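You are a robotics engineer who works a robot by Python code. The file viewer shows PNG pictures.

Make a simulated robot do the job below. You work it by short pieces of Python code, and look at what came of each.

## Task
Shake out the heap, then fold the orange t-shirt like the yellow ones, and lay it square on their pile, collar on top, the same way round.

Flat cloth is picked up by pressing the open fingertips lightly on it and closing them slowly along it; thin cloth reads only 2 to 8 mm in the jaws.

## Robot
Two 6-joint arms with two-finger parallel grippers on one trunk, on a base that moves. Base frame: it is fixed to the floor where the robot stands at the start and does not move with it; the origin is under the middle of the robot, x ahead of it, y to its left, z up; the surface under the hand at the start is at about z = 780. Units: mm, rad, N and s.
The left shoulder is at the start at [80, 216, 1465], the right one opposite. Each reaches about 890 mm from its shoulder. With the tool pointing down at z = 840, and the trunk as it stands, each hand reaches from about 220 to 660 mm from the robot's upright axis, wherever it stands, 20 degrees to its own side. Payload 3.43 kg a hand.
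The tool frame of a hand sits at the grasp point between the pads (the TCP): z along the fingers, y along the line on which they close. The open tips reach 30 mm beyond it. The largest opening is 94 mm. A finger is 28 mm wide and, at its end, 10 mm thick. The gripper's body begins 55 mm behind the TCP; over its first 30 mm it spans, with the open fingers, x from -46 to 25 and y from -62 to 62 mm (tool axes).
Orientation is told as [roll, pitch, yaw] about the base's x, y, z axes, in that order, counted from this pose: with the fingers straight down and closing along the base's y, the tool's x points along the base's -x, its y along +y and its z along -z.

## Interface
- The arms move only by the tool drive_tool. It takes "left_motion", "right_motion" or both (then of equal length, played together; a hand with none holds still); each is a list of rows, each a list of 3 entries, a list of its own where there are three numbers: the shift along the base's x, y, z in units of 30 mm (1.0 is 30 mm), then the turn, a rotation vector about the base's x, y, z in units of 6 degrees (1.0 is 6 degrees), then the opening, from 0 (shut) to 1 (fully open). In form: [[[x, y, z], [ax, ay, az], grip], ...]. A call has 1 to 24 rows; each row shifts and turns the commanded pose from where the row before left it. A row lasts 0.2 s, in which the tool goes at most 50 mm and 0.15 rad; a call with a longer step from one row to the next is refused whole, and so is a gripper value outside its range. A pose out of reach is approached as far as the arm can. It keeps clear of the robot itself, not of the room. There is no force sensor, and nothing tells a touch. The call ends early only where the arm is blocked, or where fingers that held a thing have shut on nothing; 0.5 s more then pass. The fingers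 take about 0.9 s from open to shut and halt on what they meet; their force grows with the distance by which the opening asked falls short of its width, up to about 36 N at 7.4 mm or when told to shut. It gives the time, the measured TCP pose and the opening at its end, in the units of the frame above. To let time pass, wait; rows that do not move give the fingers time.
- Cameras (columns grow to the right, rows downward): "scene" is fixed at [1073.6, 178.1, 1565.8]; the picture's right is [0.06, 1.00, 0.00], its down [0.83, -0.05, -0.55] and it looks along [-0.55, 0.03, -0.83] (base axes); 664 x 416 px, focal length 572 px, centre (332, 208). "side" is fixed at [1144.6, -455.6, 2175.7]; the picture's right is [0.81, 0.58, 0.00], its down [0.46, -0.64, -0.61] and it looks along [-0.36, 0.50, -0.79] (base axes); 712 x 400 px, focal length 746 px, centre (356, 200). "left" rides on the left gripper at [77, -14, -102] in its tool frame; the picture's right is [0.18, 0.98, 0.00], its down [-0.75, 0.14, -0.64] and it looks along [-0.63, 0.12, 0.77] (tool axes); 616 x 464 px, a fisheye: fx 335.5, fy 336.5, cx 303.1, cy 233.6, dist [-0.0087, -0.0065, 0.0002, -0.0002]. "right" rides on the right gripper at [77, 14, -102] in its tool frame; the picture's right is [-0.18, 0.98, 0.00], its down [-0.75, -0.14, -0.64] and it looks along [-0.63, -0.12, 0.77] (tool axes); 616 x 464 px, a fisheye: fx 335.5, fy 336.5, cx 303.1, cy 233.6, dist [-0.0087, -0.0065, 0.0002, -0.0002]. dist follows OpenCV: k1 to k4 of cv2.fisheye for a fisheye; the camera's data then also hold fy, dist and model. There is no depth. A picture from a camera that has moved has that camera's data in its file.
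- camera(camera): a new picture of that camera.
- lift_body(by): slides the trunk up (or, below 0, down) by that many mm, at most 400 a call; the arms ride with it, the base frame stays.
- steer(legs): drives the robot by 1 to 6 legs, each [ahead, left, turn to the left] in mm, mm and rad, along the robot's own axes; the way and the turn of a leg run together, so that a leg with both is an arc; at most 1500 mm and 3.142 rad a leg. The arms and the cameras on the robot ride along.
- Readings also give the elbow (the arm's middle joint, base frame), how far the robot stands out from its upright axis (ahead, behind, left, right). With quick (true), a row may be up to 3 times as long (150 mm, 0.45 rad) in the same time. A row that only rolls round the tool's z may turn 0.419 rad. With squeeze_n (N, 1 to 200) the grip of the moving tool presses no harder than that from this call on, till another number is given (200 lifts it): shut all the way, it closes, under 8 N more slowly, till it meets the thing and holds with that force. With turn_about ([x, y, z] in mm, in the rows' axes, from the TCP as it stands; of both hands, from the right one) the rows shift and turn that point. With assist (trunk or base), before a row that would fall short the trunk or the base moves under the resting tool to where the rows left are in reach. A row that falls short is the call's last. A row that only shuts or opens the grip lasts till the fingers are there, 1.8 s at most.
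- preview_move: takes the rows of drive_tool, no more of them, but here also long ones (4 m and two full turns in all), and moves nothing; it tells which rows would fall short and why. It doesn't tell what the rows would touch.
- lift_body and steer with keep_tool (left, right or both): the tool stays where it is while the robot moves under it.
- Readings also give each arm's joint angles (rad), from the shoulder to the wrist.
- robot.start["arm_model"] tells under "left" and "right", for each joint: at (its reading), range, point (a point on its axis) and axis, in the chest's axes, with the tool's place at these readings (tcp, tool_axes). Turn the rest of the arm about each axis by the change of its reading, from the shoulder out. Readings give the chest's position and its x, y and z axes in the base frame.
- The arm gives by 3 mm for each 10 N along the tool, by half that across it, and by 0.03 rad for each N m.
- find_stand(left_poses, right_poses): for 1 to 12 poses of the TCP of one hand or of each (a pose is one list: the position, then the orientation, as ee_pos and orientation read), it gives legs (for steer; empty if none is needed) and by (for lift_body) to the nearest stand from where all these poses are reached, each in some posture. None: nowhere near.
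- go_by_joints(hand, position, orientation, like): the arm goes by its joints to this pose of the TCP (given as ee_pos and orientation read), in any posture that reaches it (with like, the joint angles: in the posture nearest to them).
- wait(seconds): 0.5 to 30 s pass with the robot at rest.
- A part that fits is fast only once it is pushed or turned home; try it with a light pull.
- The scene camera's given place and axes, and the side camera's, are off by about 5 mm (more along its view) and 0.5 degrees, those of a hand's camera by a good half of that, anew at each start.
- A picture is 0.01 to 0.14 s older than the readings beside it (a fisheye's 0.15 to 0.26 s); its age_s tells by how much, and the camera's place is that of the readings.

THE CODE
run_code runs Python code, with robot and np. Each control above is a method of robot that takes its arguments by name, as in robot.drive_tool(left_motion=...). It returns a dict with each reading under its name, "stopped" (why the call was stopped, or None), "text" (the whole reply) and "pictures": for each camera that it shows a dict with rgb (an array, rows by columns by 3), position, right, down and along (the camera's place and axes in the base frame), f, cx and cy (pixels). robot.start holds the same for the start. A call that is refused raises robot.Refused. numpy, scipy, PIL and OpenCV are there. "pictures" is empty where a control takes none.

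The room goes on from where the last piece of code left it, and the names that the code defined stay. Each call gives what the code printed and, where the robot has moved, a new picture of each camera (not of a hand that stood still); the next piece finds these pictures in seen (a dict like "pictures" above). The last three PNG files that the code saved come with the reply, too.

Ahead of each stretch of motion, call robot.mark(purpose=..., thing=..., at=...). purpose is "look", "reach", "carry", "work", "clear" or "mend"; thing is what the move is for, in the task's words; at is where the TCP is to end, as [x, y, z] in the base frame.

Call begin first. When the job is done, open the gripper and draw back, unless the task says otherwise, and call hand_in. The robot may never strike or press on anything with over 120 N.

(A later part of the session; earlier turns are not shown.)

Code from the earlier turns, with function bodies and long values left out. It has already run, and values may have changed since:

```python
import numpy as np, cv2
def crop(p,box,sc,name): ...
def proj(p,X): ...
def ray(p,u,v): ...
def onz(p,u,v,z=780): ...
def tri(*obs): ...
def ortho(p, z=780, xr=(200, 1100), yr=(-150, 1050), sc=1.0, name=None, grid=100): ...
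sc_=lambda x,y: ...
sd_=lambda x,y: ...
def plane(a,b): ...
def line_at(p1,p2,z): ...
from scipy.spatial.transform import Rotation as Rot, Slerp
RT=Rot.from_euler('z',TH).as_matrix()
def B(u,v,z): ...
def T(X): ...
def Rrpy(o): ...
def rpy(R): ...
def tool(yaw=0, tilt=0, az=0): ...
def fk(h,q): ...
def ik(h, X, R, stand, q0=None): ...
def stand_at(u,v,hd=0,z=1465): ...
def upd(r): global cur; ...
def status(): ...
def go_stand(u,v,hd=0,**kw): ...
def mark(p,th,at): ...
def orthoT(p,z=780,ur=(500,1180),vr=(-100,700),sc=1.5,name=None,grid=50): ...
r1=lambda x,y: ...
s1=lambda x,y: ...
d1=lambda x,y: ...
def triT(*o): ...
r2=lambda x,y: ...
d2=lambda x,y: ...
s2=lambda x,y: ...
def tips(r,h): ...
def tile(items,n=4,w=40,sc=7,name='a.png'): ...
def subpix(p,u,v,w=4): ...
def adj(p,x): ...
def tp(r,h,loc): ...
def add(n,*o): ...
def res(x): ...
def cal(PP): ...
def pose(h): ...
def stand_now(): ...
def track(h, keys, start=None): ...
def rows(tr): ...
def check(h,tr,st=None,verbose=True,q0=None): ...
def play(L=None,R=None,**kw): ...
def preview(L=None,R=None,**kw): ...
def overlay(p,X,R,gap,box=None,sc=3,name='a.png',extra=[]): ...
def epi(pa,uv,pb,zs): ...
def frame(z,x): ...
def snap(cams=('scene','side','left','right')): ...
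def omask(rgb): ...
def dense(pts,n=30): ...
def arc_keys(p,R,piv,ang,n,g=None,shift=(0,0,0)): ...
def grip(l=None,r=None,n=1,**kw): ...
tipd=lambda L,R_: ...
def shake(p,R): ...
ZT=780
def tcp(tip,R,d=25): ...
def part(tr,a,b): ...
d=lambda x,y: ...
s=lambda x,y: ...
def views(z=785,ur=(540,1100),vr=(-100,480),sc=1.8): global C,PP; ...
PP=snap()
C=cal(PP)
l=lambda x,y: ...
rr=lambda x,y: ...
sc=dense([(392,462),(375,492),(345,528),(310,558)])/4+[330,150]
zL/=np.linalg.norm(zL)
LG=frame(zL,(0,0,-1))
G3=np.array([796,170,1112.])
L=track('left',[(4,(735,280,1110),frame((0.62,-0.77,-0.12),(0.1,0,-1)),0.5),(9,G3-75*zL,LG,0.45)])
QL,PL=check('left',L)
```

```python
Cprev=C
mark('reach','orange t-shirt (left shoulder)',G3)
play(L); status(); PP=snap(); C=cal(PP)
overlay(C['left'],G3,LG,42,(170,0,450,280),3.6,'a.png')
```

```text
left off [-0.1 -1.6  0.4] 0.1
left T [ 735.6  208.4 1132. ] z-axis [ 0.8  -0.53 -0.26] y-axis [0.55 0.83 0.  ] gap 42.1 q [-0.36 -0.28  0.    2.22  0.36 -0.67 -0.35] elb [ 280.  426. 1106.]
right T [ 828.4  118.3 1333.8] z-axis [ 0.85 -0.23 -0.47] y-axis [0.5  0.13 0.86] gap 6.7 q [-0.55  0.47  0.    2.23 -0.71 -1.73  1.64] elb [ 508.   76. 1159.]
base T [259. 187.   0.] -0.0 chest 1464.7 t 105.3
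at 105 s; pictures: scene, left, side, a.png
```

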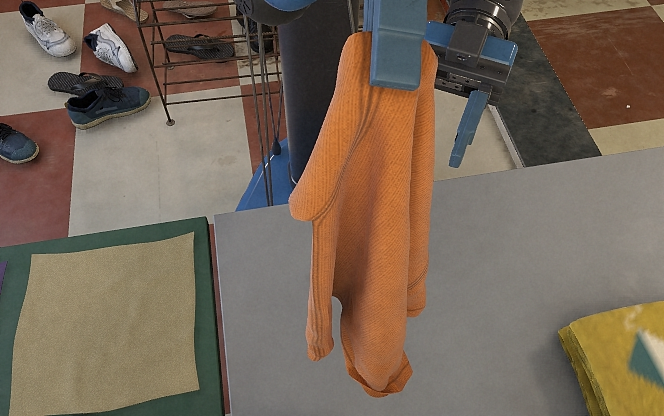

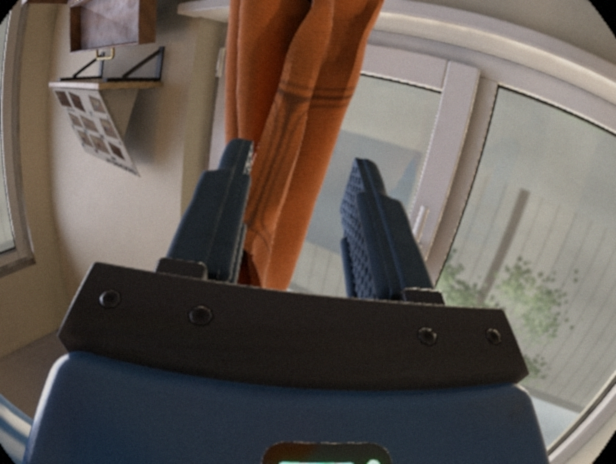

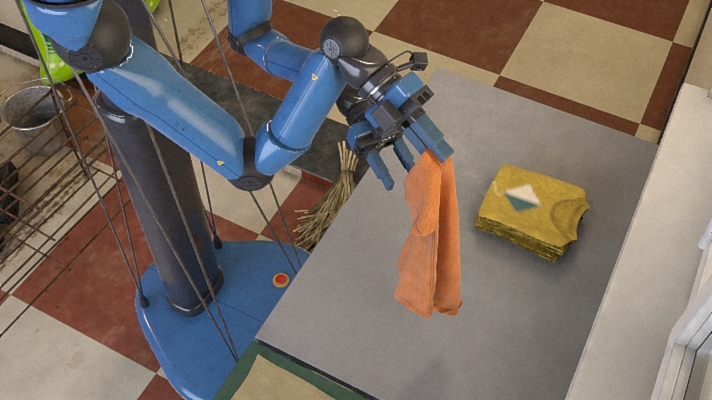

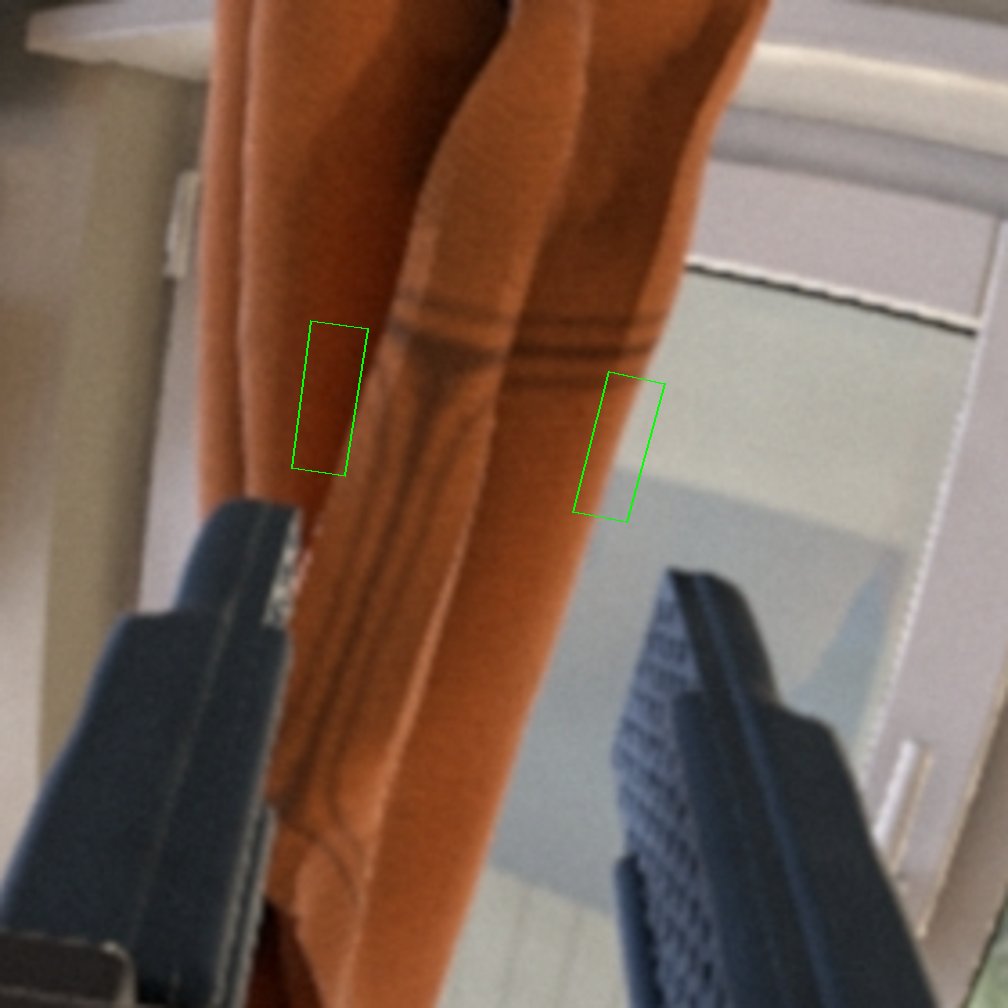

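```python
l0=lambda x,y:(Cprev['left'],180+x/4,y/4); l=lambda x,y:(C['left'],170+x/3.6,y/3.6)
J=triT(l0(243,328),l(438,358)); K=triT(l0(243,645),l(287,812)); print(J,K)
```

```text
(array([ 800.2,  156.5, 1093.1]), array([0., 0.])) (array([ 784.9,  151.8, 1171.9]), array([1.4, 1.4]))
at 105 s; pictures: none, as the robot has not moved
```

```python
G3=np.array([797,157,1117.])
L=track('left',[(2,G3-42*zL,LG,0.48),(5,G3,LG,0.48)])
mark('reach','orange t-shirt (left shoulder)',G3)
play(L); status()
```

```text
left off [-0.2  0.5 -0.3] 0.1
left T [ 796.8  157.5 1116.7] z-axis [ 0.81 -0.53 -0.26] y-axis [0.55 0.83 0.  ] gap 45.1 q [-0.44 -0.08  0.    1.98  0.24 -0.62 -0.24] elb [ 349.  399. 1101.]
right T [ 828.3  118.4 1333.9] z-axis [ 0.85 -0.23 -0.47] y-axis [0.5  0.13 0.86] gap 6.7 q [-0.55  0.47  0.    2.23 -0.71 -1.73  1.64] elb [ 508.   76. 1159.]
base T [259. 187.   0.] -0.0 chest 1464.7 t 106.8
at 107 s; pictures: scene, left, side
```

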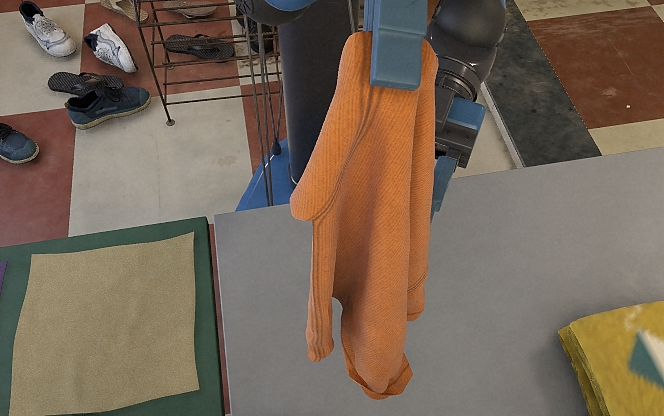

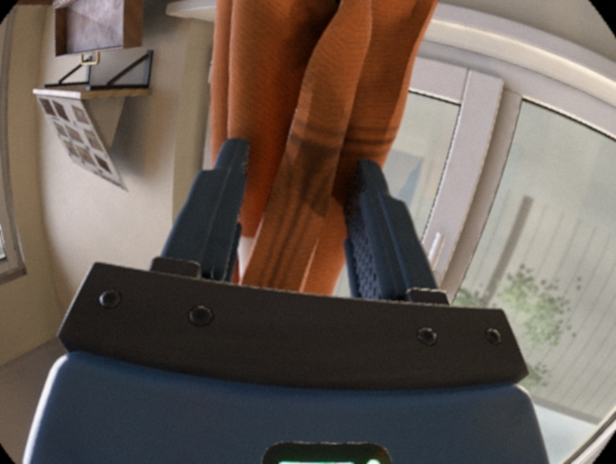

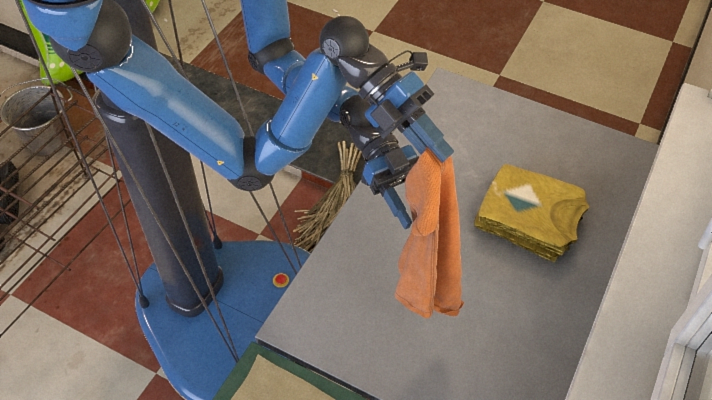

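```python
grip(l=0.0)
HL=tool(-90,55,0); HR=tool(-90,55,8)
L=track('left',[(6,tcp((850,245,1175),HL),Slerp([0,1],Rot.from_matrix([pose('left')[1],HL]))(0.5).as_matrix(),0),(13,tcp((870,296,1260),HL),HL,0)])
R_=track('right',[(6,tcp((858,85,1295),HR),tool(-90,58,-3),0),(13,tcp((870,64,1260),HR),HR,0)])
check('left',L);check('right',R_); print(tipd(L,R_))
mark('work','orange t-shirt (spread it by the shoulders)',L[0][-1])
play(L,R_); upd(robot.wait(seconds=1.5)); status()
```

```text
gaps 6.5 6.7 t 108.8
left rows 13 max step 22.3 0.12 ik err 0.0 at 9 max dq 0.13 q end [-0.3   0.36  0.    2.24 -0.25 -1.66 -1.41] min elbow z 1101.0
right rows 13 max step 8.4 0.036 ik err 0.0 at 2 max dq 0.06 q end [-0.19  0.35  0.    2.27 -0.04 -1.65  1.74] min elbow z 1136.0
[219. 209. 202. 198. 196. 197. 198. 200. 204. 209. 215. 221. 227. 233.]
left off [ 0.6 -0.5  0.4] 0.2
right off [ 0.9 -0.7 -0.2] 0.4
left T [ 850.1  295.7 1274.7] z-axis [ 0.82  0.   -0.58] y-axis [0.58 0.   0.82] gap 6.4 q [-0.31  0.36  0.    2.24 -0.25 -1.66 -1.41] elb [ 497.  354. 1139.]
right T [ 850.    61.2 1274.8] z-axis [ 0.81  0.11 -0.58] y-axis [ 0.58 -0.05  0.81] gap 6.6 q [-0.19  0.35  0.    2.27 -0.04 -1.66  1.73] elb [ 496.    2. 1137.]
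base T [259. 187.   0.] -0.0 chest 1464.7 t 113.4
at 113 s; pictures: scene, right, left, side
```

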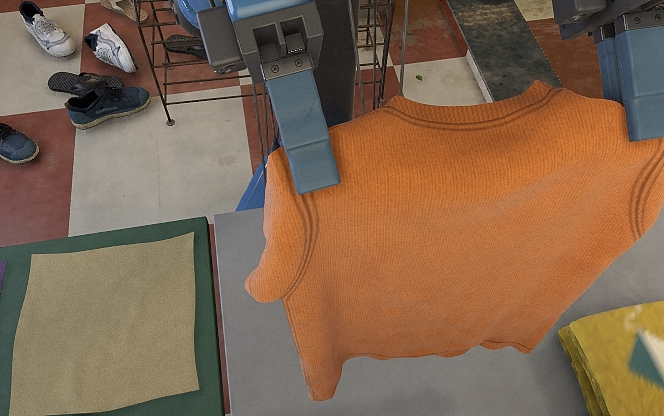

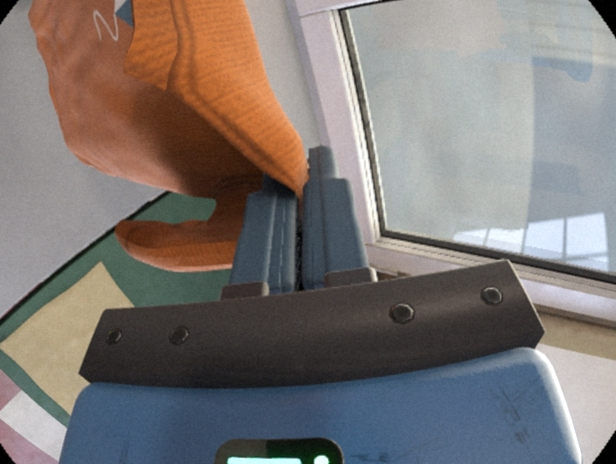

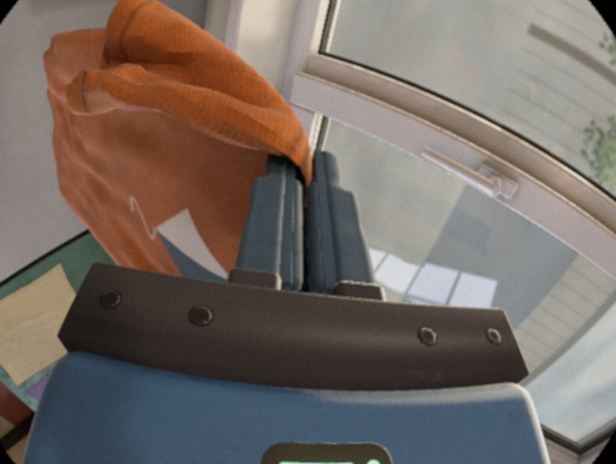

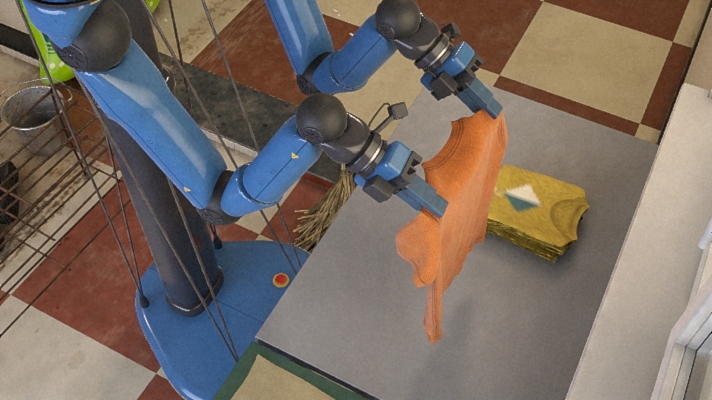

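```python
def tool2(tilt,az,roll): return tool(-90,tilt,az)@Rot.from_euler('z',np.radians(roll)).as_matrix()
for tilt in (35,42,52,62,70):
  for az in (0,8,15):
    Rr=tool2(tilt,az,-22); q,e,_=ik('right',B(*tcp((625,62,802),Rr)),Rr,stand_now(),[-0.42,-0.5,0,1.75,-0.56,-0.42,2.4])
    Rl=tool2(tilt,-az,22); q2,e2,_=ik('left',B(*tcp((625,298,802),Rl)),Rl,stand_now(),[-0.42,-0.5,0,1.75,-0.56,-0.42,-1.4])
    print(tilt,az,q.round(2),round(e,1),q2.round(2),round(e2,1))
```

```text
35 0 [-0.53 -0.42  0.    1.7  -0.43 -0.78  1.95] 0.0 [-0.6  -0.4   0.    1.68 -0.46 -0.81 -1.11] 0.0
35 8 [-0.43 -0.44  0.    1.71 -0.26 -0.69  1.78] 0.0 [-0.51 -0.42  0.    1.7  -0.32 -0.72 -1.26] 0.0
35 15 [-0.34 -0.45  0.    1.71 -0.07 -0.65  1.57] 0.0 [-0.43 -0.44  0.    1.7  -0.15 -0.67 -1.44] 0.0
42 0 [-0.6  -0.45  0.    1.65 -0.66 -0.67  2.2 ] 0.0 [-0.68 -0.43  0.    1.64 -0.69 -0.72 -0.86] 0.0
42 8 [-0.48 -0.47  0.    1.66 -0.45 -0.53  1.98] 0.0 [-0.57 -0.45  0.    1.65 -0.53 -0.58 -1.03] 0.0
42 15 [-0.35 -0.48  0.    1.67 -0.14 -0.46  1.64] 0.0 [-0.45 -0.47  0.    1.66 -0.27 -0.48 -1.31] 0.0
52 0 [-0.72 -0.46  0.    1.55 -1.09 -0.62  2.68] 0.0 [-0.8  -0.43  0.    1.53 -1.08 -0.69 -0.43] 0.0
52 8 [-0.55 -0.49  0.    1.56 -1.01 -0.38  2.57] 0.0 [-0.65 -0.47  0.    1.55 -1.05 -0.46 -0.48] 0.0
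52 15 [-0.37 -0.5   0.    1.57 -0.5  -0.18  2.01] 0.0 [-0.49 -0.49  0.    1.56 -0.79 -0.25 -0.77] 0.0
62 0 [-0.8  -0.44  0.    1.45 -1.4  -0.69  3.  ] 9.9 [-0.91 -0.41  0.    1.39 -1.44 -0.78 -0.02] 0.0
62 8 [-0.59 -0.49  0.    1.5  -1.45 -0.38  3.  ] 15.6 [-0.75 -0.45  0.    1.41 -1.64 -0.53  0.15] 0.0
62 15 [-0.4  -0.49  0.    1.43  0.71  0.18  0.81] 0.0 [-0.54 -0.47  0.    1.42  1.12  0.27 -2.67] 0.0
70 0 [-0.84 -0.44  0.    1.44 -1.44 -0.74  3.  ] 34.5 [-0.99 -0.36  0.    1.24 -1.65 -0.91  0.24] 0.0
70 8 [-0.7  -0.43  0.    1.27  1.06  0.61  0.56] 0.0 [-0.82 -0.41  0.    1.26  1.21  0.68 -2.66] 0.0
70 15 [-0.42 -0.45  0.    1.28  0.37  0.42  1.16] 0.0 [-0.58 -0.44  0.    1.27  0.7   0.47 -2.23] 0.0
at 113 s; pictures: none, as the robot has not moved
```

```python
kk=[(4,975,440,52,8),(8,1055,388,48,16),(13,925,288,46,22),(17,815,210,45,24),(20,738,150,45,24),(23,678,100,45,24),(26,645,60,45,24)]
KL=[];KR=[]
for t,u,h,tl,ro in kk:
    Rr=tool2(tl,6,-ro); Rl=tool2(tl,0,ro)
    KR.append((t,tcp((u,61,ZT+h),Rr),Rr,0)); KL.append((t,tcp((u,299,ZT+h),Rl),Rl,0))
L=track('left',KL); R_=track('right',KR)
check('left',L);check('right',R_)
mark('carry','orange t-shirt (lay it flat)',R_[0][-1])
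play(part(L,0,7),part(R_,0,7)); play(part(L,7,26),part(R_,7,26)); status()
views(); crop(PP['scene'],(220,170,560,340),3.6,'c.png')
```

```text
left rows 26 max step 40.3 0.039 ik err 0.0 at 12 max dq 0.13 q end [-0.63 -0.44  0.    1.75 -0.66 -0.75 -0.99] min elbow z 1101.0
right rows 26 max step 40.3 0.039 ik err 0.0 at 16 max dq 0.13 q end [-0.47 -0.48  0.    1.77 -0.47 -0.59  1.92] min elbow z 1101.0
left off [ 0.8  0.5 -1.4] 0.5
right off [ 1.  -0.3 -1.1] 0.2
left off [-0.1  0.2 -0.3] 0.4
right off [0.1 0.2 0.1] 0.2
left T [627.2 299.2 857.4] z-axis [ 0.71 -0.   -0.71] y-axis [ 0.64 -0.41  0.65] gap 6.3 q [-0.63 -0.44  0.    1.75 -0.66 -0.74 -1.  ] elb [ 242.  475. 1121.]
right T [627.6  59.4 857.8] z-axis [ 0.7   0.08 -0.71] y-axis [0.64 0.38 0.67] gap 6.6 q [-0.46 -0.48  0.    1.77 -0.46 -0.59  1.91] elb [ 220.  -88. 1126.]
base T [259. 187.   0.] -0.0 chest 1464.7 t 119.9
at 120 s; pictures: scene, right, left, side, a.png, b.png, c.png
```

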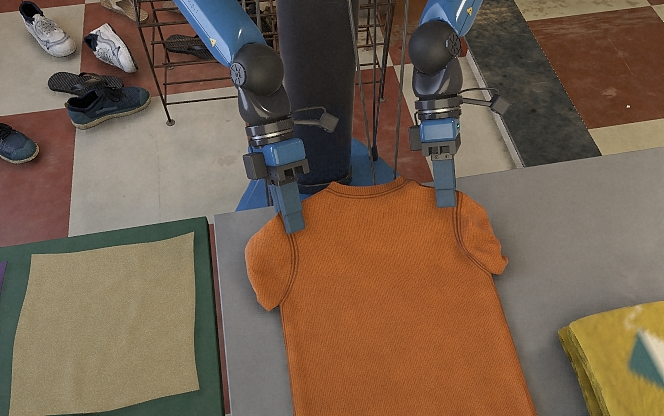

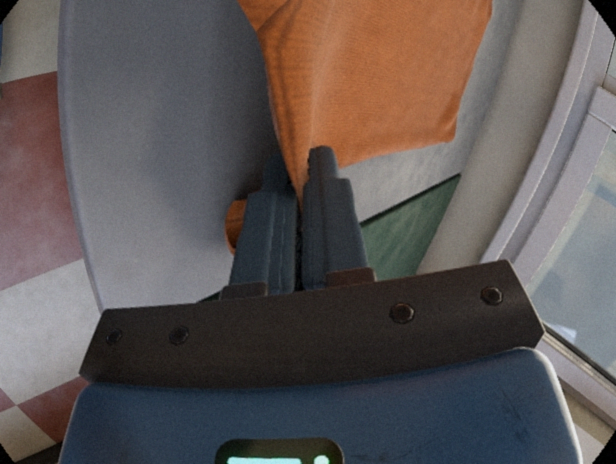

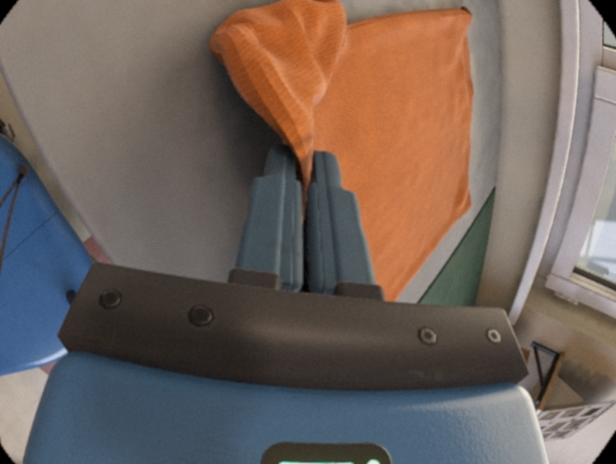

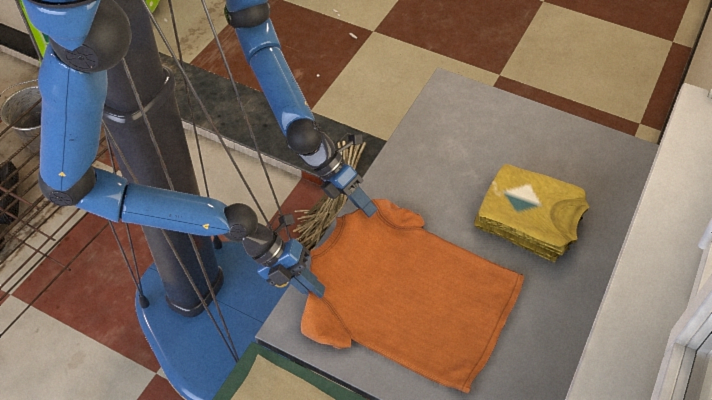

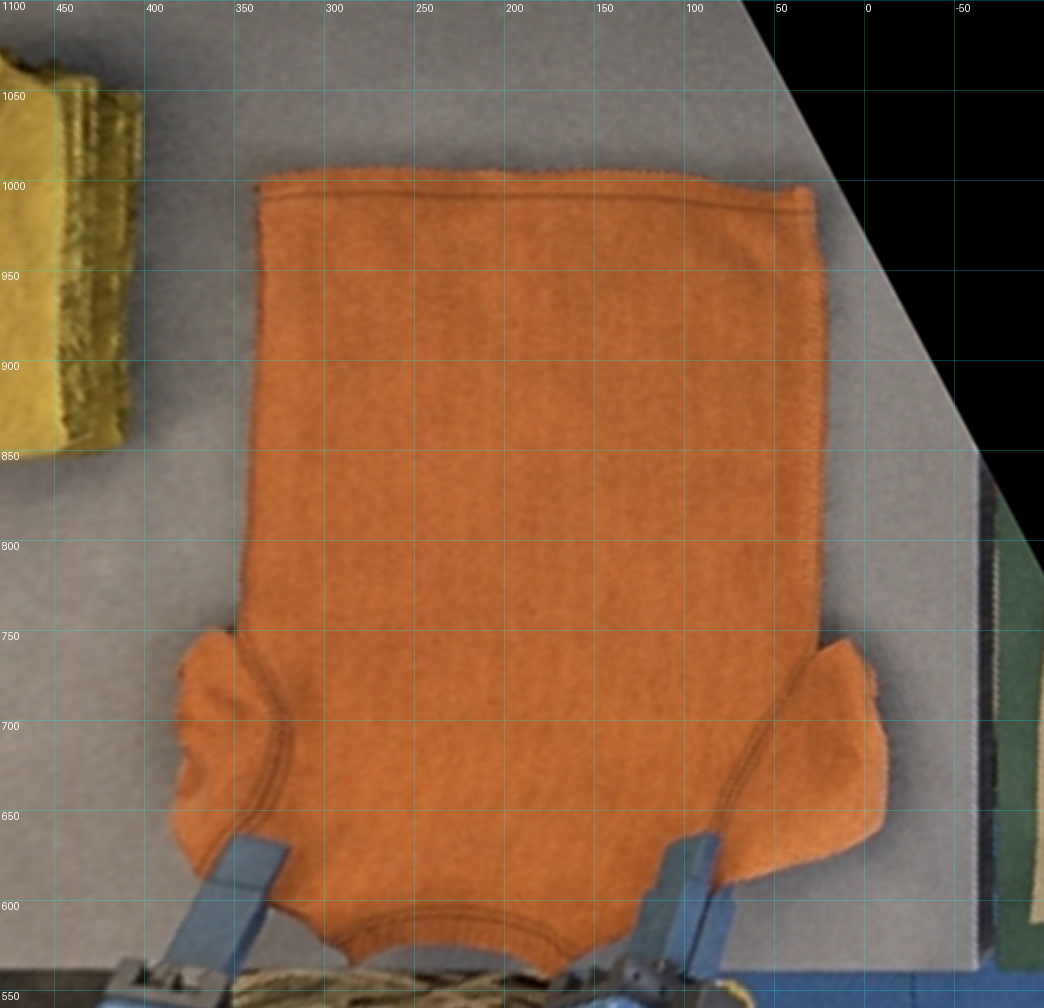

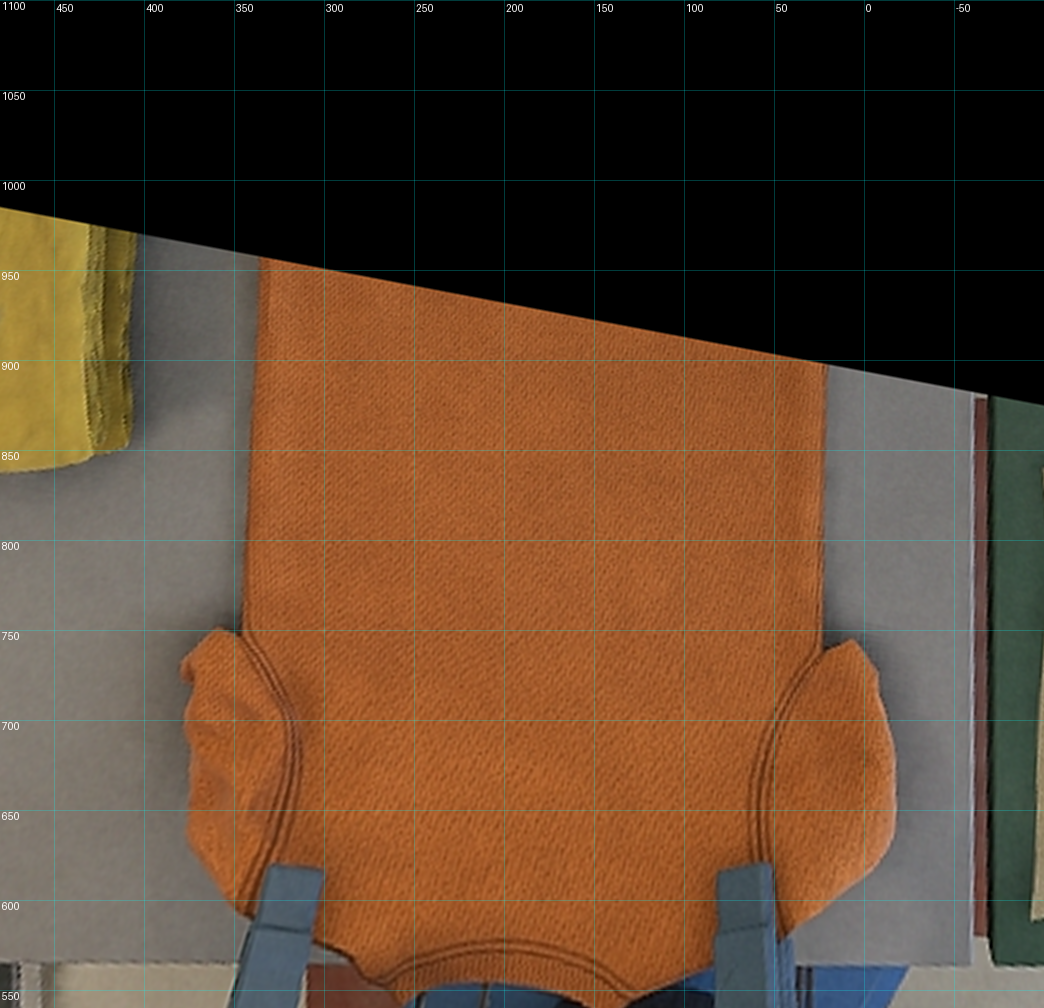

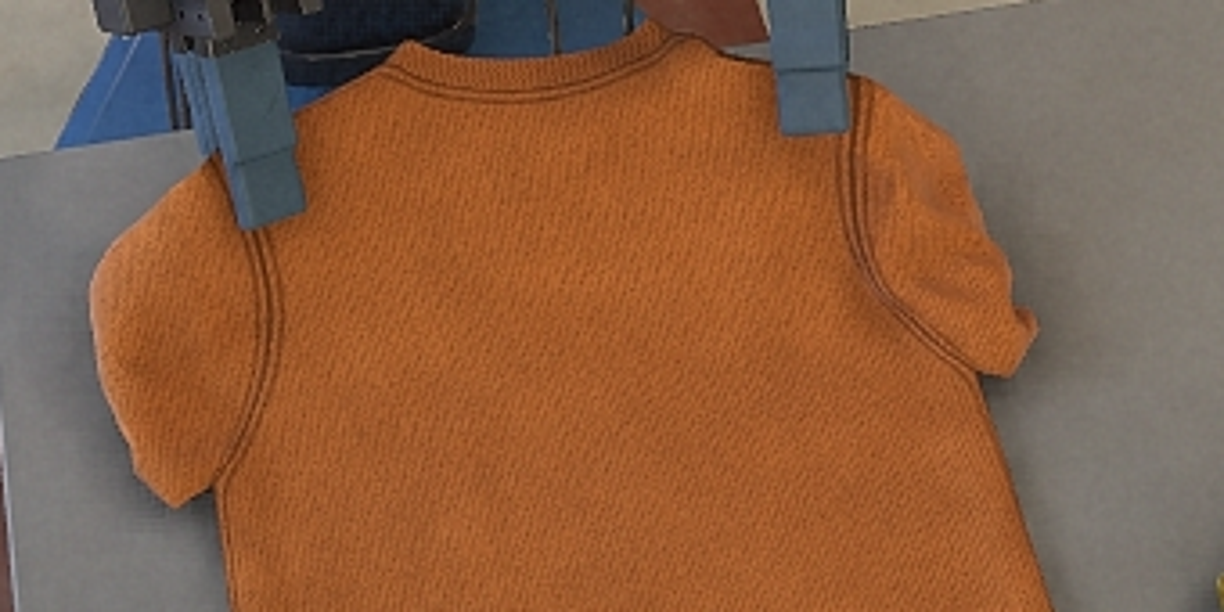

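```python
Rr=tool2(45,6,-10); Rl=tool2(45,0,10)
L=track('left',[(4,tcp((634,299,802),Rl),Rl,0)]); R_=track('right',[(4,tcp((634,61,802),Rr),Rr,0)])
play(L,R_)
mark('clear','orange t-shirt',(575,60,870))
grip(l=0.2,r=0.2)
pl,pr=L[0][-1],R_[0][-1]
L=track('left',[(3,pl+[-32,0,14],None,0.22),(6,pl+[-45,10,65],tool2(35,0,0),0.4)]); R_=track('right',[(3,pr+[-32,-3,14],None,0.22),(6,pr+[-45,-10,65],tool2(35,6,0),0.4)])
check('left',L);check('right',R_)
play(L,R_); status(); views(); crop(PP['scene'],(220,170,560,340),3.6,'c.png')
```

```text
left off [-0.1 -0.2  0.3] 0.2
right off [ 0.2 -0.7  0.7] 0.3
gaps 18.3 18.6 t 124.2
left rows 6 max step 22.6 0.082 ik err 0.0 at 5 max dq 0.12 q end [-0.69 -0.56  0.    1.97 -0.46 -0.97 -0.7 ] min elbow z 1118.0
right rows 6 max step 22.3 0.083 ik err 0.0 at 1 max dq 0.14 q end [-0.51 -0.6   0.    1.99 -0.31 -0.85  2.23] min elbow z 1124.0
left off [-1.1  0.4  0.8] 0.3
right off [-0.4  0.2 -0.2] 0.5
left T [570.3 309.4 885.5] z-axis [ 0.57 -0.   -0.82] y-axis [0.82 0.   0.57] gap 37.3 q [-0.69 -0.56  0.    1.98 -0.46 -0.97 -0.7 ] elb [ 216.  506. 1138.]
right T [571.   49.4 884.5] z-axis [ 0.57  0.06 -0.82] y-axis [ 0.82 -0.01  0.57] gap 37.6 q [-0.52 -0.6   0.    2.   -0.31 -0.86  2.22] elb [ 189. -114. 1145.]
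base T [259. 187.   0.] -0.0 chest 1464.6 t 125.8
at 126 s; pictures: scene, right, left, side, a.png, b.png, c.png
```

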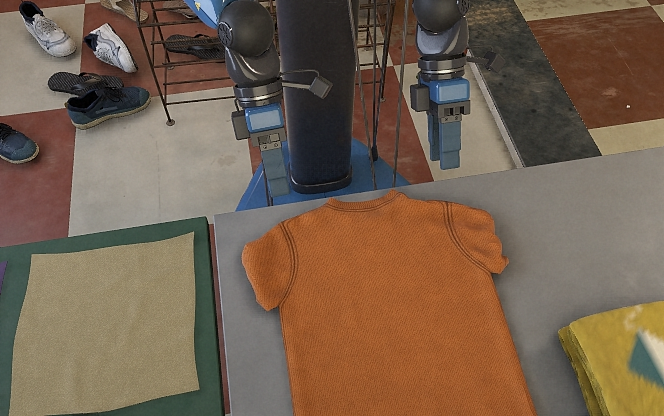

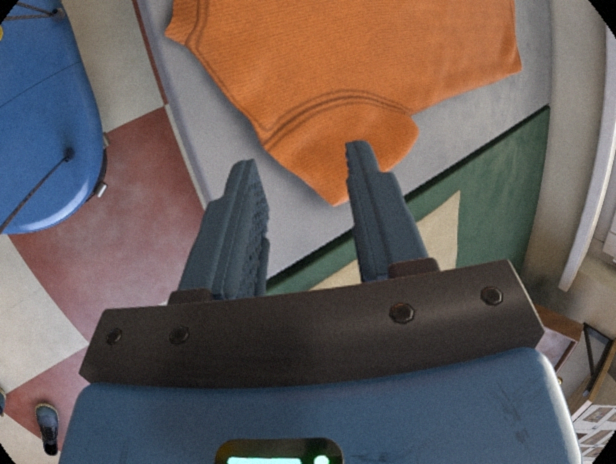

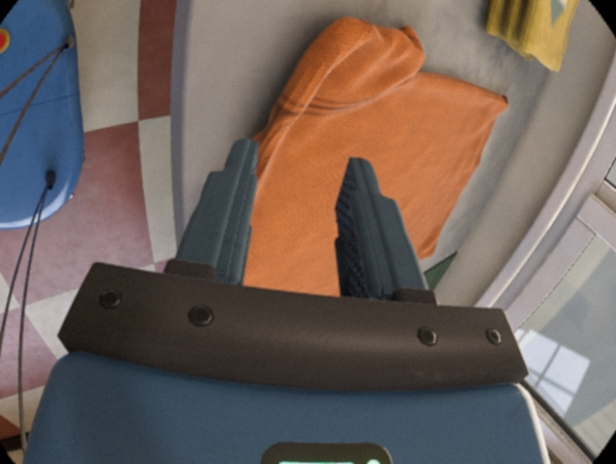

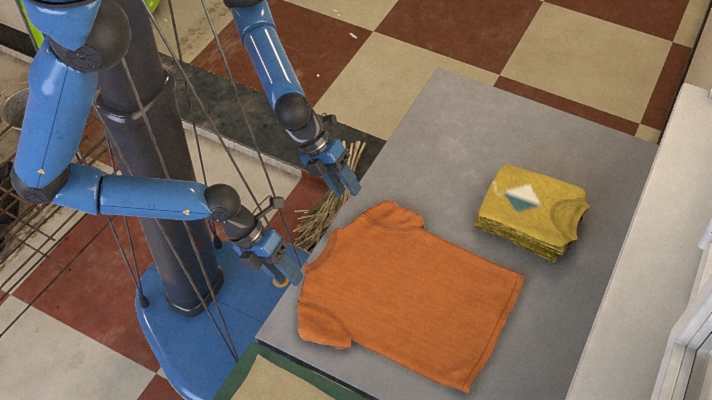

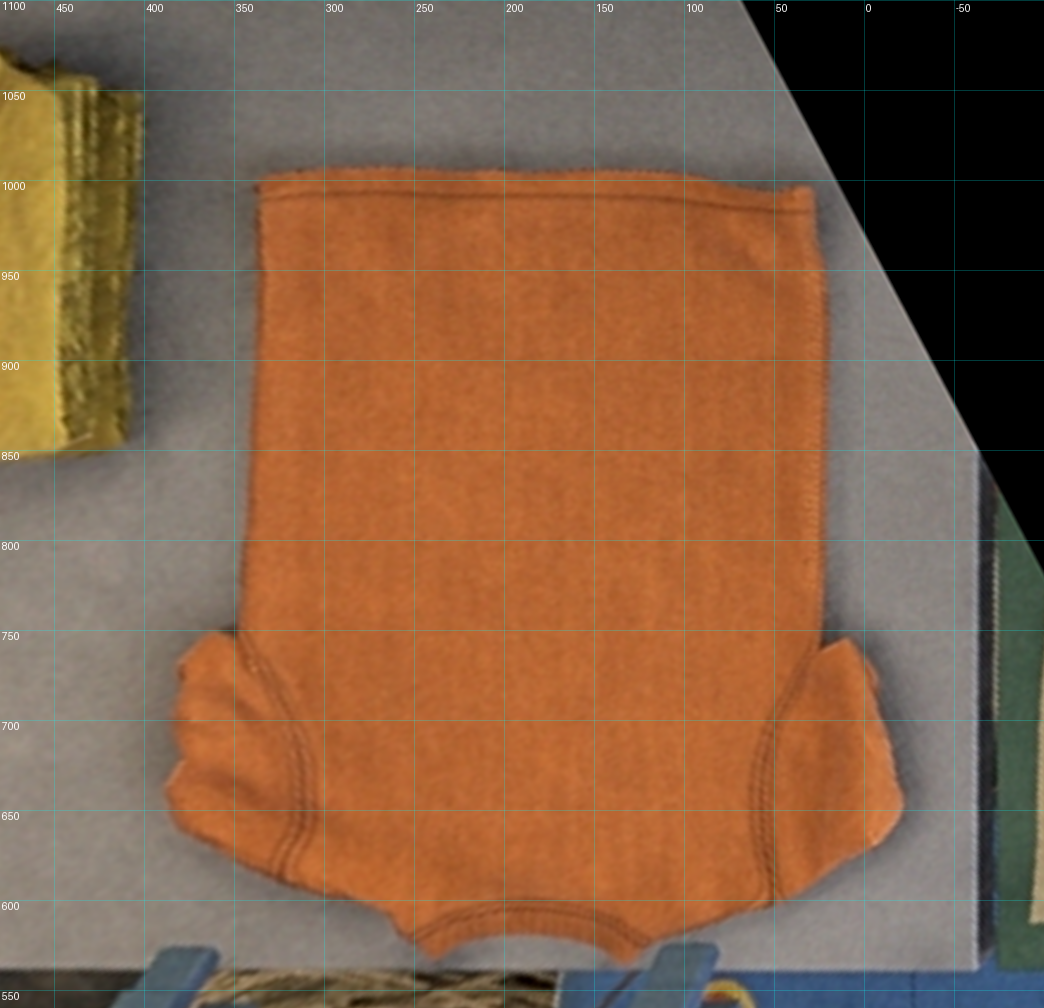

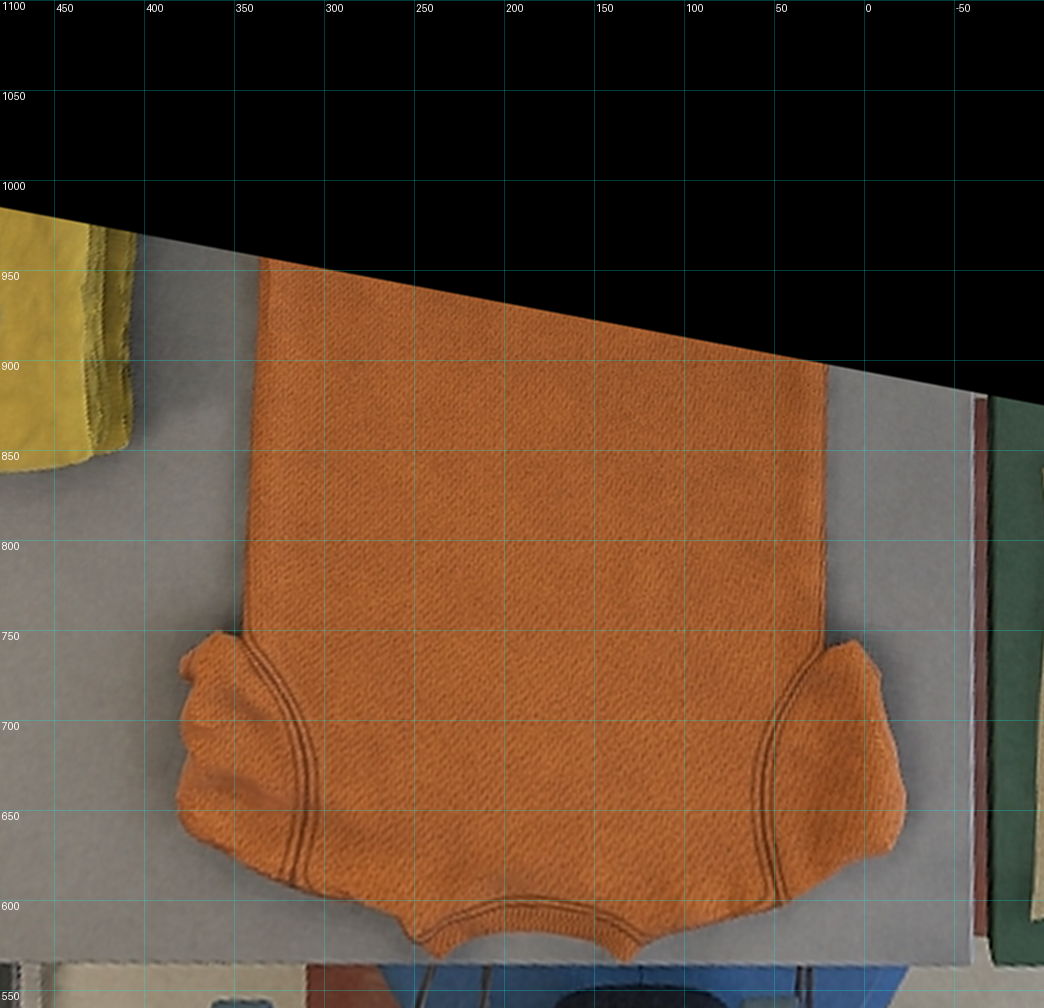

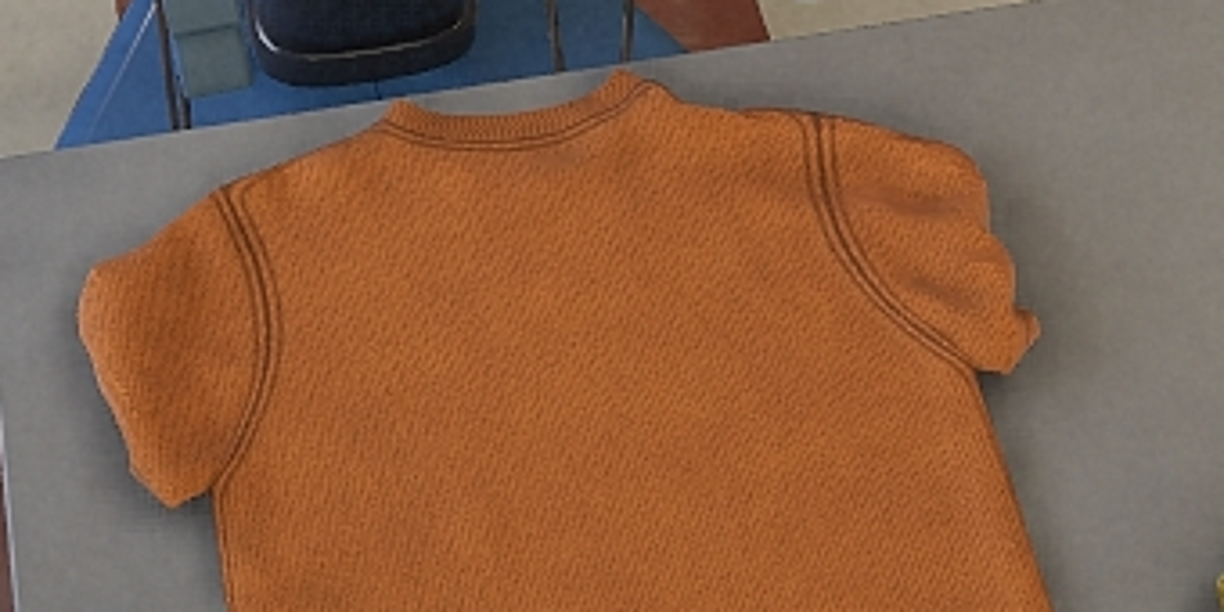

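```python
def fast(h,p,R,u,v,hd,cz):
    s=1 if h=='left' else -1; a=np.radians(hd); c,sn=np.cos(a),np.sin(a)
    sh=np.array([u+80*c-s*216*sn,v+80*sn+s*216*c,cz]); Rt=RT.T@R; z=Rt[:,2]; w=np.array(p,float)-205*z
    d=w-sh; r=np.hypot(d[0],d[1]); D=np.linalg.norm(d); l1,l2=364.4,319.7
    if D>672 or D<260: return None
    e1=np.array([d[0]/r,d[1]/r,0]); ang=np.arctan2(d[2],r)-np.arccos((l1*l1+D*D-l2*l2)/(2*l1*D))
    el=sh+l1*(np.cos(ang)*e1+np.sin(ang)*np.array([0,0,1]))
    f=w-el; fp=np.arctan2(f[2],f@e1)+0.116; fa=np.cos(fp)*e1+np.array([0,0,np.sin(fp)])
    j6=np.arccos(np.clip(fa@z,-1,1)); j1=(np.arctan2(d[1],d[0])-a+np.pi)%(2*np.pi)-np.pi
    if j6>1.97 or abs(j1)>1.45: return None
    cam=np.array(p)+Rt@np.array([77,0,-105]); hb=np.array(p)-70*z
    return dict(D=D,j6=j6,j1=j1,el=el,sh=sh,caps=[(sh,el,62),(el,w,48),(w,hb,52),(hb-50*Rt[:,1],hb+50*Rt[:,1],35),(cam,cam,25),(hb,np.array(p)+25*z,25)])
tt_=np.linspace(0,1,9)[:,None]
def capd(A,Bc):
    m=1e9
    for a0,a1,ra in A:
        pa=a0+tt_*(a1-a0)
        for b0,b1,rb in Bc:
            d=b1-b0; t=np.clip(((pa-b0)@d)/max(d@d,1e-6),0,1)[:,None]; m=min(m,np.linalg.norm(pa-(b0+t*d),axis=1).min()-ra-rb)
    return m
def score(pairs,u,v,hd,cz):
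    cl=1e9;Dm=0
    for (pl,Rl),(pr,Rr) in pairs:
        a=fast('left',pl,Rl,u,v,hd,cz)
        if a is None: return None
        b=fast('right',pr,Rr,u,v,hd,cz)
        if b is None: return None
        col=[(np.array([u-40,v,300.]),np.array([u-40,v,cz]),125)]
        cl=min(cl,capd(a['caps'],b['caps']),capd(a['caps'][1:],col)+20,capd(b['caps'][1:],col)+20); Dm=max(Dm,a['D'],b['D'])
    return cl,Dm
def sidefold(s,lean=30):
    m=lambda v:183.5+s*(183.5-v)  # s=-1 right side, +1 left side
    az=90*s
    hem=[((983,m(35),811),tool()),((983,m(95),850),tool(0,lean/2,az)),((983,m(146),820),tool(0,lean,az))]
    sl=[((665,m(-8),811),tool()),((665,m(95),900),tool(0,lean/2,az)),((665,m(196),825),tool(0,lean,az))]
    return hem,sl
import itertools
res_={}
for s,nm in ((-1,'right'),(1,'left')):
    hem,sl=sidefold(s)
    for asg in ('Lhem','Rhem'):
        pairs=list(zip(hem,sl)) if asg=='Lhem' else list(zip(sl,hem)); out=[]
        for u,v,hd,cz in itertools.product((320,350,380),(-150,-50,50,120,190),range(-45,46,15),(1290,1330,1370,1410)):
            r=score(pairs,u,v,hd,cz)
            if r: out.append((round(r[0]),round(r[1]),u,v,hd,cz))
        out.sort(reverse=True); res_[nm,asg]=out; print(nm,asg,len(out),out[:8])
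```

```text
right Lhem 4 [(-47, 654, 380, 190, -30, 1410), (-53, 660, 350, 190, -45, 1410), (-55, 660, 380, 120, -30, 1410), (-78, 656, 320, 190, -45, 1370)]
right Rhem 30 [(-19, 670, 380, -50, 45, 1370), (-59, 663, 380, 50, 30, 1370), (-62, 661, 350, 50, 45, 1410), (-66, 664, 380, 190, 30, 1410), (-66, 654, 380, 120, 30, 1410), (-69, 670, 350, 190, 15, 1370), (-69, 642, 380, 50, 45, 1410), (-79, 659, 320, 120, 45, 1370)]
left Lhem 26 [(-59, 671, 350, 190, -30, 1410), (-67, 656, 380, 190, -30, 1410), (-72, 668, 350, 120, -15, 1370), (-76, 665, 320, 190, -30, 1370), (-78, 662, 320, 120, -15, 1330), (-81, 655, 380, 120, -15, 1370), (-81, 648, 350, 120, -15, 1330), (-84, 648, 350, 190, -30, 1370)]
left Rhem 8 [(-35, 651, 380, 50, 45, 1370), (-36, 668, 350, 190, 30, 1410), (-39, 669, 350, 50, 45, 1370), (-46, 656, 350, 120, 45, 1410), (-50, 648, 380, 190, 30, 1410), (-53, 637, 380, 120, 45, 1410), (-73, 663, 320, 190, 45, 1370), (-77, 653, 320, 120, 45, 1370)]
at 126 s; pictures: none, as the robot has not moved
```

```python
def sidefold(s,lh=30,ls=0):
    m=lambda v:183.5+s*(183.5-v); az=90*s
    hem=[((983,m(35),811),tool()),((983,m(95),850),tool(0,lh/2,az)),((983,m(132+lh*.45),820),tool(0,lh,az))]
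    sl=[((665,m(-8),811),tool()),((665,m(95),900),tool(0,ls/2,az)),((665,m(180+ls*.45),825),tool(0,ls,az))]
    return hem,sl
for s,nm in ((-1,'right'),(1,'left')):
  for asg in ('Lhem','Rhem'):
    for lh,ls in ((30,0),(0,0)):
        hem,sl=sidefold(s,lh,ls)
        pairs=list(zip(hem,sl)) if asg=='Lhem' else list(zip(sl,hem)); out=[]
        for u,v,hd,cz in itertools.product((320,350,380),(-150,-50,50,120,190),range(-45,46,15),(1290,1330,1370,1410)):
            r=score(pairs,u,v,hd,cz)
            if r: out.append((round(r[0]),round(r[1]),u,v,hd,cz))
        out.sort(reverse=True); res_[nm,asg,lh]=out; print(nm,asg,lh,len(out),out[:7])
```

```text
right Lhem 30 45 [(24, 654, 380, 190, -30, 1410), (7, 671, 380, 120, -15, 1410), (-9, 651, 320, 190, -45, 1410), (-11, 667, 320, 120, -30, 1410), (-12, 631, 350, 190, -45, 1410), (-12, 611, 380, 190, -45, 1410), (-15, 586, 380, 190, -45, 1370)]
right Lhem 0 45 [(-6, 654, 380, 190, -30, 1410), (-18, 671, 380, 120, -15, 1410), (-32, 667, 320, 120, -30, 1410), (-34, 668, 350, 50, -15, 1410), (-35, 651, 320, 190, -45, 1410), (-36, 611, 380, 190, -45, 1410), (-38, 631, 350, 190, -45, 1410)]
right Rhem 30 18 [(-62, 660, 350, 50, 45, 1410), (-66, 653, 380, 120, 30, 1410), (-69, 642, 380, 50, 45, 1410), (-70, 672, 380, 190, 15, 1410), (-76, 670, 350, 190, 15, 1370), (-81, 671, 320, 120, 30, 1370), (-81, 659, 320, 120, 45, 1370)]
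right Rhem 0 42 [(44, 668, 380, -150, 45, 1410), (35, 664, 350, -150, 45, 1370), (23, 662, 380, -50, 30, 1410), (-5, 665, 380, 50, 15, 1410), (-5, 657, 320, -50, 45, 1410), (-8, 617, 380, -50, 45, 1410), (-9, 636, 350, -50, 45, 1410)]
left Lhem 30 11 [(-80, 656, 380, 190, -30, 1410), (-85, 671, 350, 190, -30, 1410), (-86, 648, 350, 190, -30, 1370), (-87, 632, 380, 190, -30, 1370), (-88, 653, 380, 190, -15, 1370), (-90, 665, 320, 190, -30, 1370), (-90, 645, 320, 190, -30, 1330)]
left Lhem 0 20 [(-32, 672, 380, 190, 0, 1410), (-46, 630, 380, 190, -15, 1410), (-48, 670, 320, 190, -15, 1410), (-48, 647, 350, 190, -15, 1410), (-51, 648, 320, 190, -15, 1370), (-67, 656, 380, 190, -30, 1410), (-69, 671, 350, 190, -30, 1410)]
left Rhem 30 14 [(44, 669, 350, 50, 45, 1370), (26, 656, 350, 120, 45, 1410), (24, 632, 350, 120, 45, 1370), (23, 637, 380, 120, 45, 1410), (20, 653, 320, 120, 45, 1370), (15, 668, 350, 190, 30, 1410), (15, 648, 380, 190, 30, 1410)]
left Rhem 0 14 [(27, 669, 350, 50, 45, 1370), (2, 637, 380, 120, 45, 1410), (-2, 656, 350, 120, 45, 1410), (-12, 668, 350, 190, 30, 1410), (-14, 648, 380, 190, 30, 1410), (-14, 632, 350, 120, 45, 1370), (-20, 653, 320, 120, 45, 1370)]
at 126 s; pictures: none, as the robot has not moved
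```

```python
def sidefold2(s,lh,ls,ft,us=660):
    m=lambda v:183.5+s*(183.5-v); az=90*s
    fw=lambda a:Rot.from_rotvec(RT@np.array([0,-1,0])*np.radians(a)).as_matrix()
    hem=[((983,m(35),811),tool()),((983,m(95),850),fw(ft/2)@tool(0,lh/2,az)),((983,m(132+lh*.45),820),fw(ft)@tool(0,lh,az))]
    sl=[((us,m(-8),811),tool()),((us,m(95),900),tool(0,ls/2,az)),((us,m(180+ls*.45),825),tool(0,ls,az))]
    return hem,sl
for s,asg,vs,hds in ((-1,'Lhem',(160,180),range(-40,-14,5)),(1,'Rhem',(120,150,180),range(20,46,5))):
  for lh,ls in ((30,0),(40,0),(40,-10),(40,10)):
    hem,sl=sidefold2(s,lh,ls,0); pairs=list(zip(hem,sl)) if asg=='Lhem' else list(zip(sl,hem)); out=[]
    for u,v,hd,cz in itertools.product((355,375),vs,hds,(1370,1390,1410,1430)):
        r=score(pairs,u,v,hd,cz)
        if r: out.append((round(r[0]),round(r[1]),u,v,hd,cz))
    out.sort(reverse=True); print(s,lh,ls,out[:5])
```

```text
-1 30 0 [(27, 668, 375, 180, -25, 1410), (25, 665, 375, 180, -30, 1430), (23, 672, 375, 160, -25, 1430), (22, 657, 375, 180, -25, 1390), (21, 671, 355, 180, -25, 1390)]
-1 40 0 [(37, 668, 375, 180, -25, 1410), (34, 672, 375, 160, -25, 1430), (34, 665, 375, 180, -30, 1430), (32, 671, 355, 180, -25, 1390), (32, 657, 375, 180, -25, 1390)]
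-1 40 -10 [(65, 670, 375, 160, -15, 1370), (61, 662, 375, 180, -20, 1370), (60, 667, 355, 160, -20, 1370), (57, 664, 375, 160, -20, 1390), (57, 653, 375, 160, -20, 1370)]
-1 40 10 [(3, 672, 375, 160, -25, 1430), (2, 665, 375, 180, -30, 1430), (1, 668, 375, 180, -25, 1410), (-2, 670, 355, 160, -30, 1430), (-5, 671, 355, 180, -25, 1390)]
1 30 0 [(45, 671, 355, 120, 35, 1390), (43, 669, 375, 120, 35, 1410), (43, 658, 375, 120, 35, 1390), (42, 670, 375, 150, 30, 1410), (38, 659, 375, 150, 30, 1390)]
1 40 0 [(46, 672, 355, 150, 30, 1390), (45, 671, 355, 120, 35, 1390), (44, 670, 375, 150, 30, 1410), (44, 659, 375, 150, 30, 1390), (43, 669, 375, 120, 35, 1410)]
1 40 -10 [(63, 666, 375, 180, 20, 1370), (57, 663, 355, 180, 25, 1370), (56, 672, 355, 150, 30, 1390), (56, 661, 355, 150, 30, 1370), (55, 672, 375, 180, 25, 1410)]
1 40 10 [(25, 669, 375, 120, 35, 1410), (21, 666, 375, 120, 40, 1430), (20, 658, 375, 120, 35, 1390), (18, 671, 355, 120, 35, 1390), (15, 670, 375, 150, 30, 1410)]
at 126 s; pictures: none, as the robot has not moved
```

```python
FLAT=C
mark('reach','orange t-shirt (right side: hem and sleeve)',(983,35,812))
go_stand(368,170,-25); status()
```

```text
left T [699.6 152.  885.7] z-axis [ 0.52 -0.24 -0.82] y-axis [ 0.74 -0.34  0.58] gap 37.3 q [-0.69 -0.56  0.    1.98 -0.46 -0.97 -0.7 ] elb [ 461.  479. 1138.]
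right T [591.7 -84.7 884.6] z-axis [ 0.54 -0.19 -0.82] y-axis [ 0.74 -0.36  0.57] gap 37.6 q [-0.52 -0.6   0.    2.   -0.31 -0.86  2.23] elb [ 178.  -74. 1145.]
base T [364. 167.   0.] -24.5 chest 1464.7 t 127.6
at 128 s; pictures: scene, right, left, side
```

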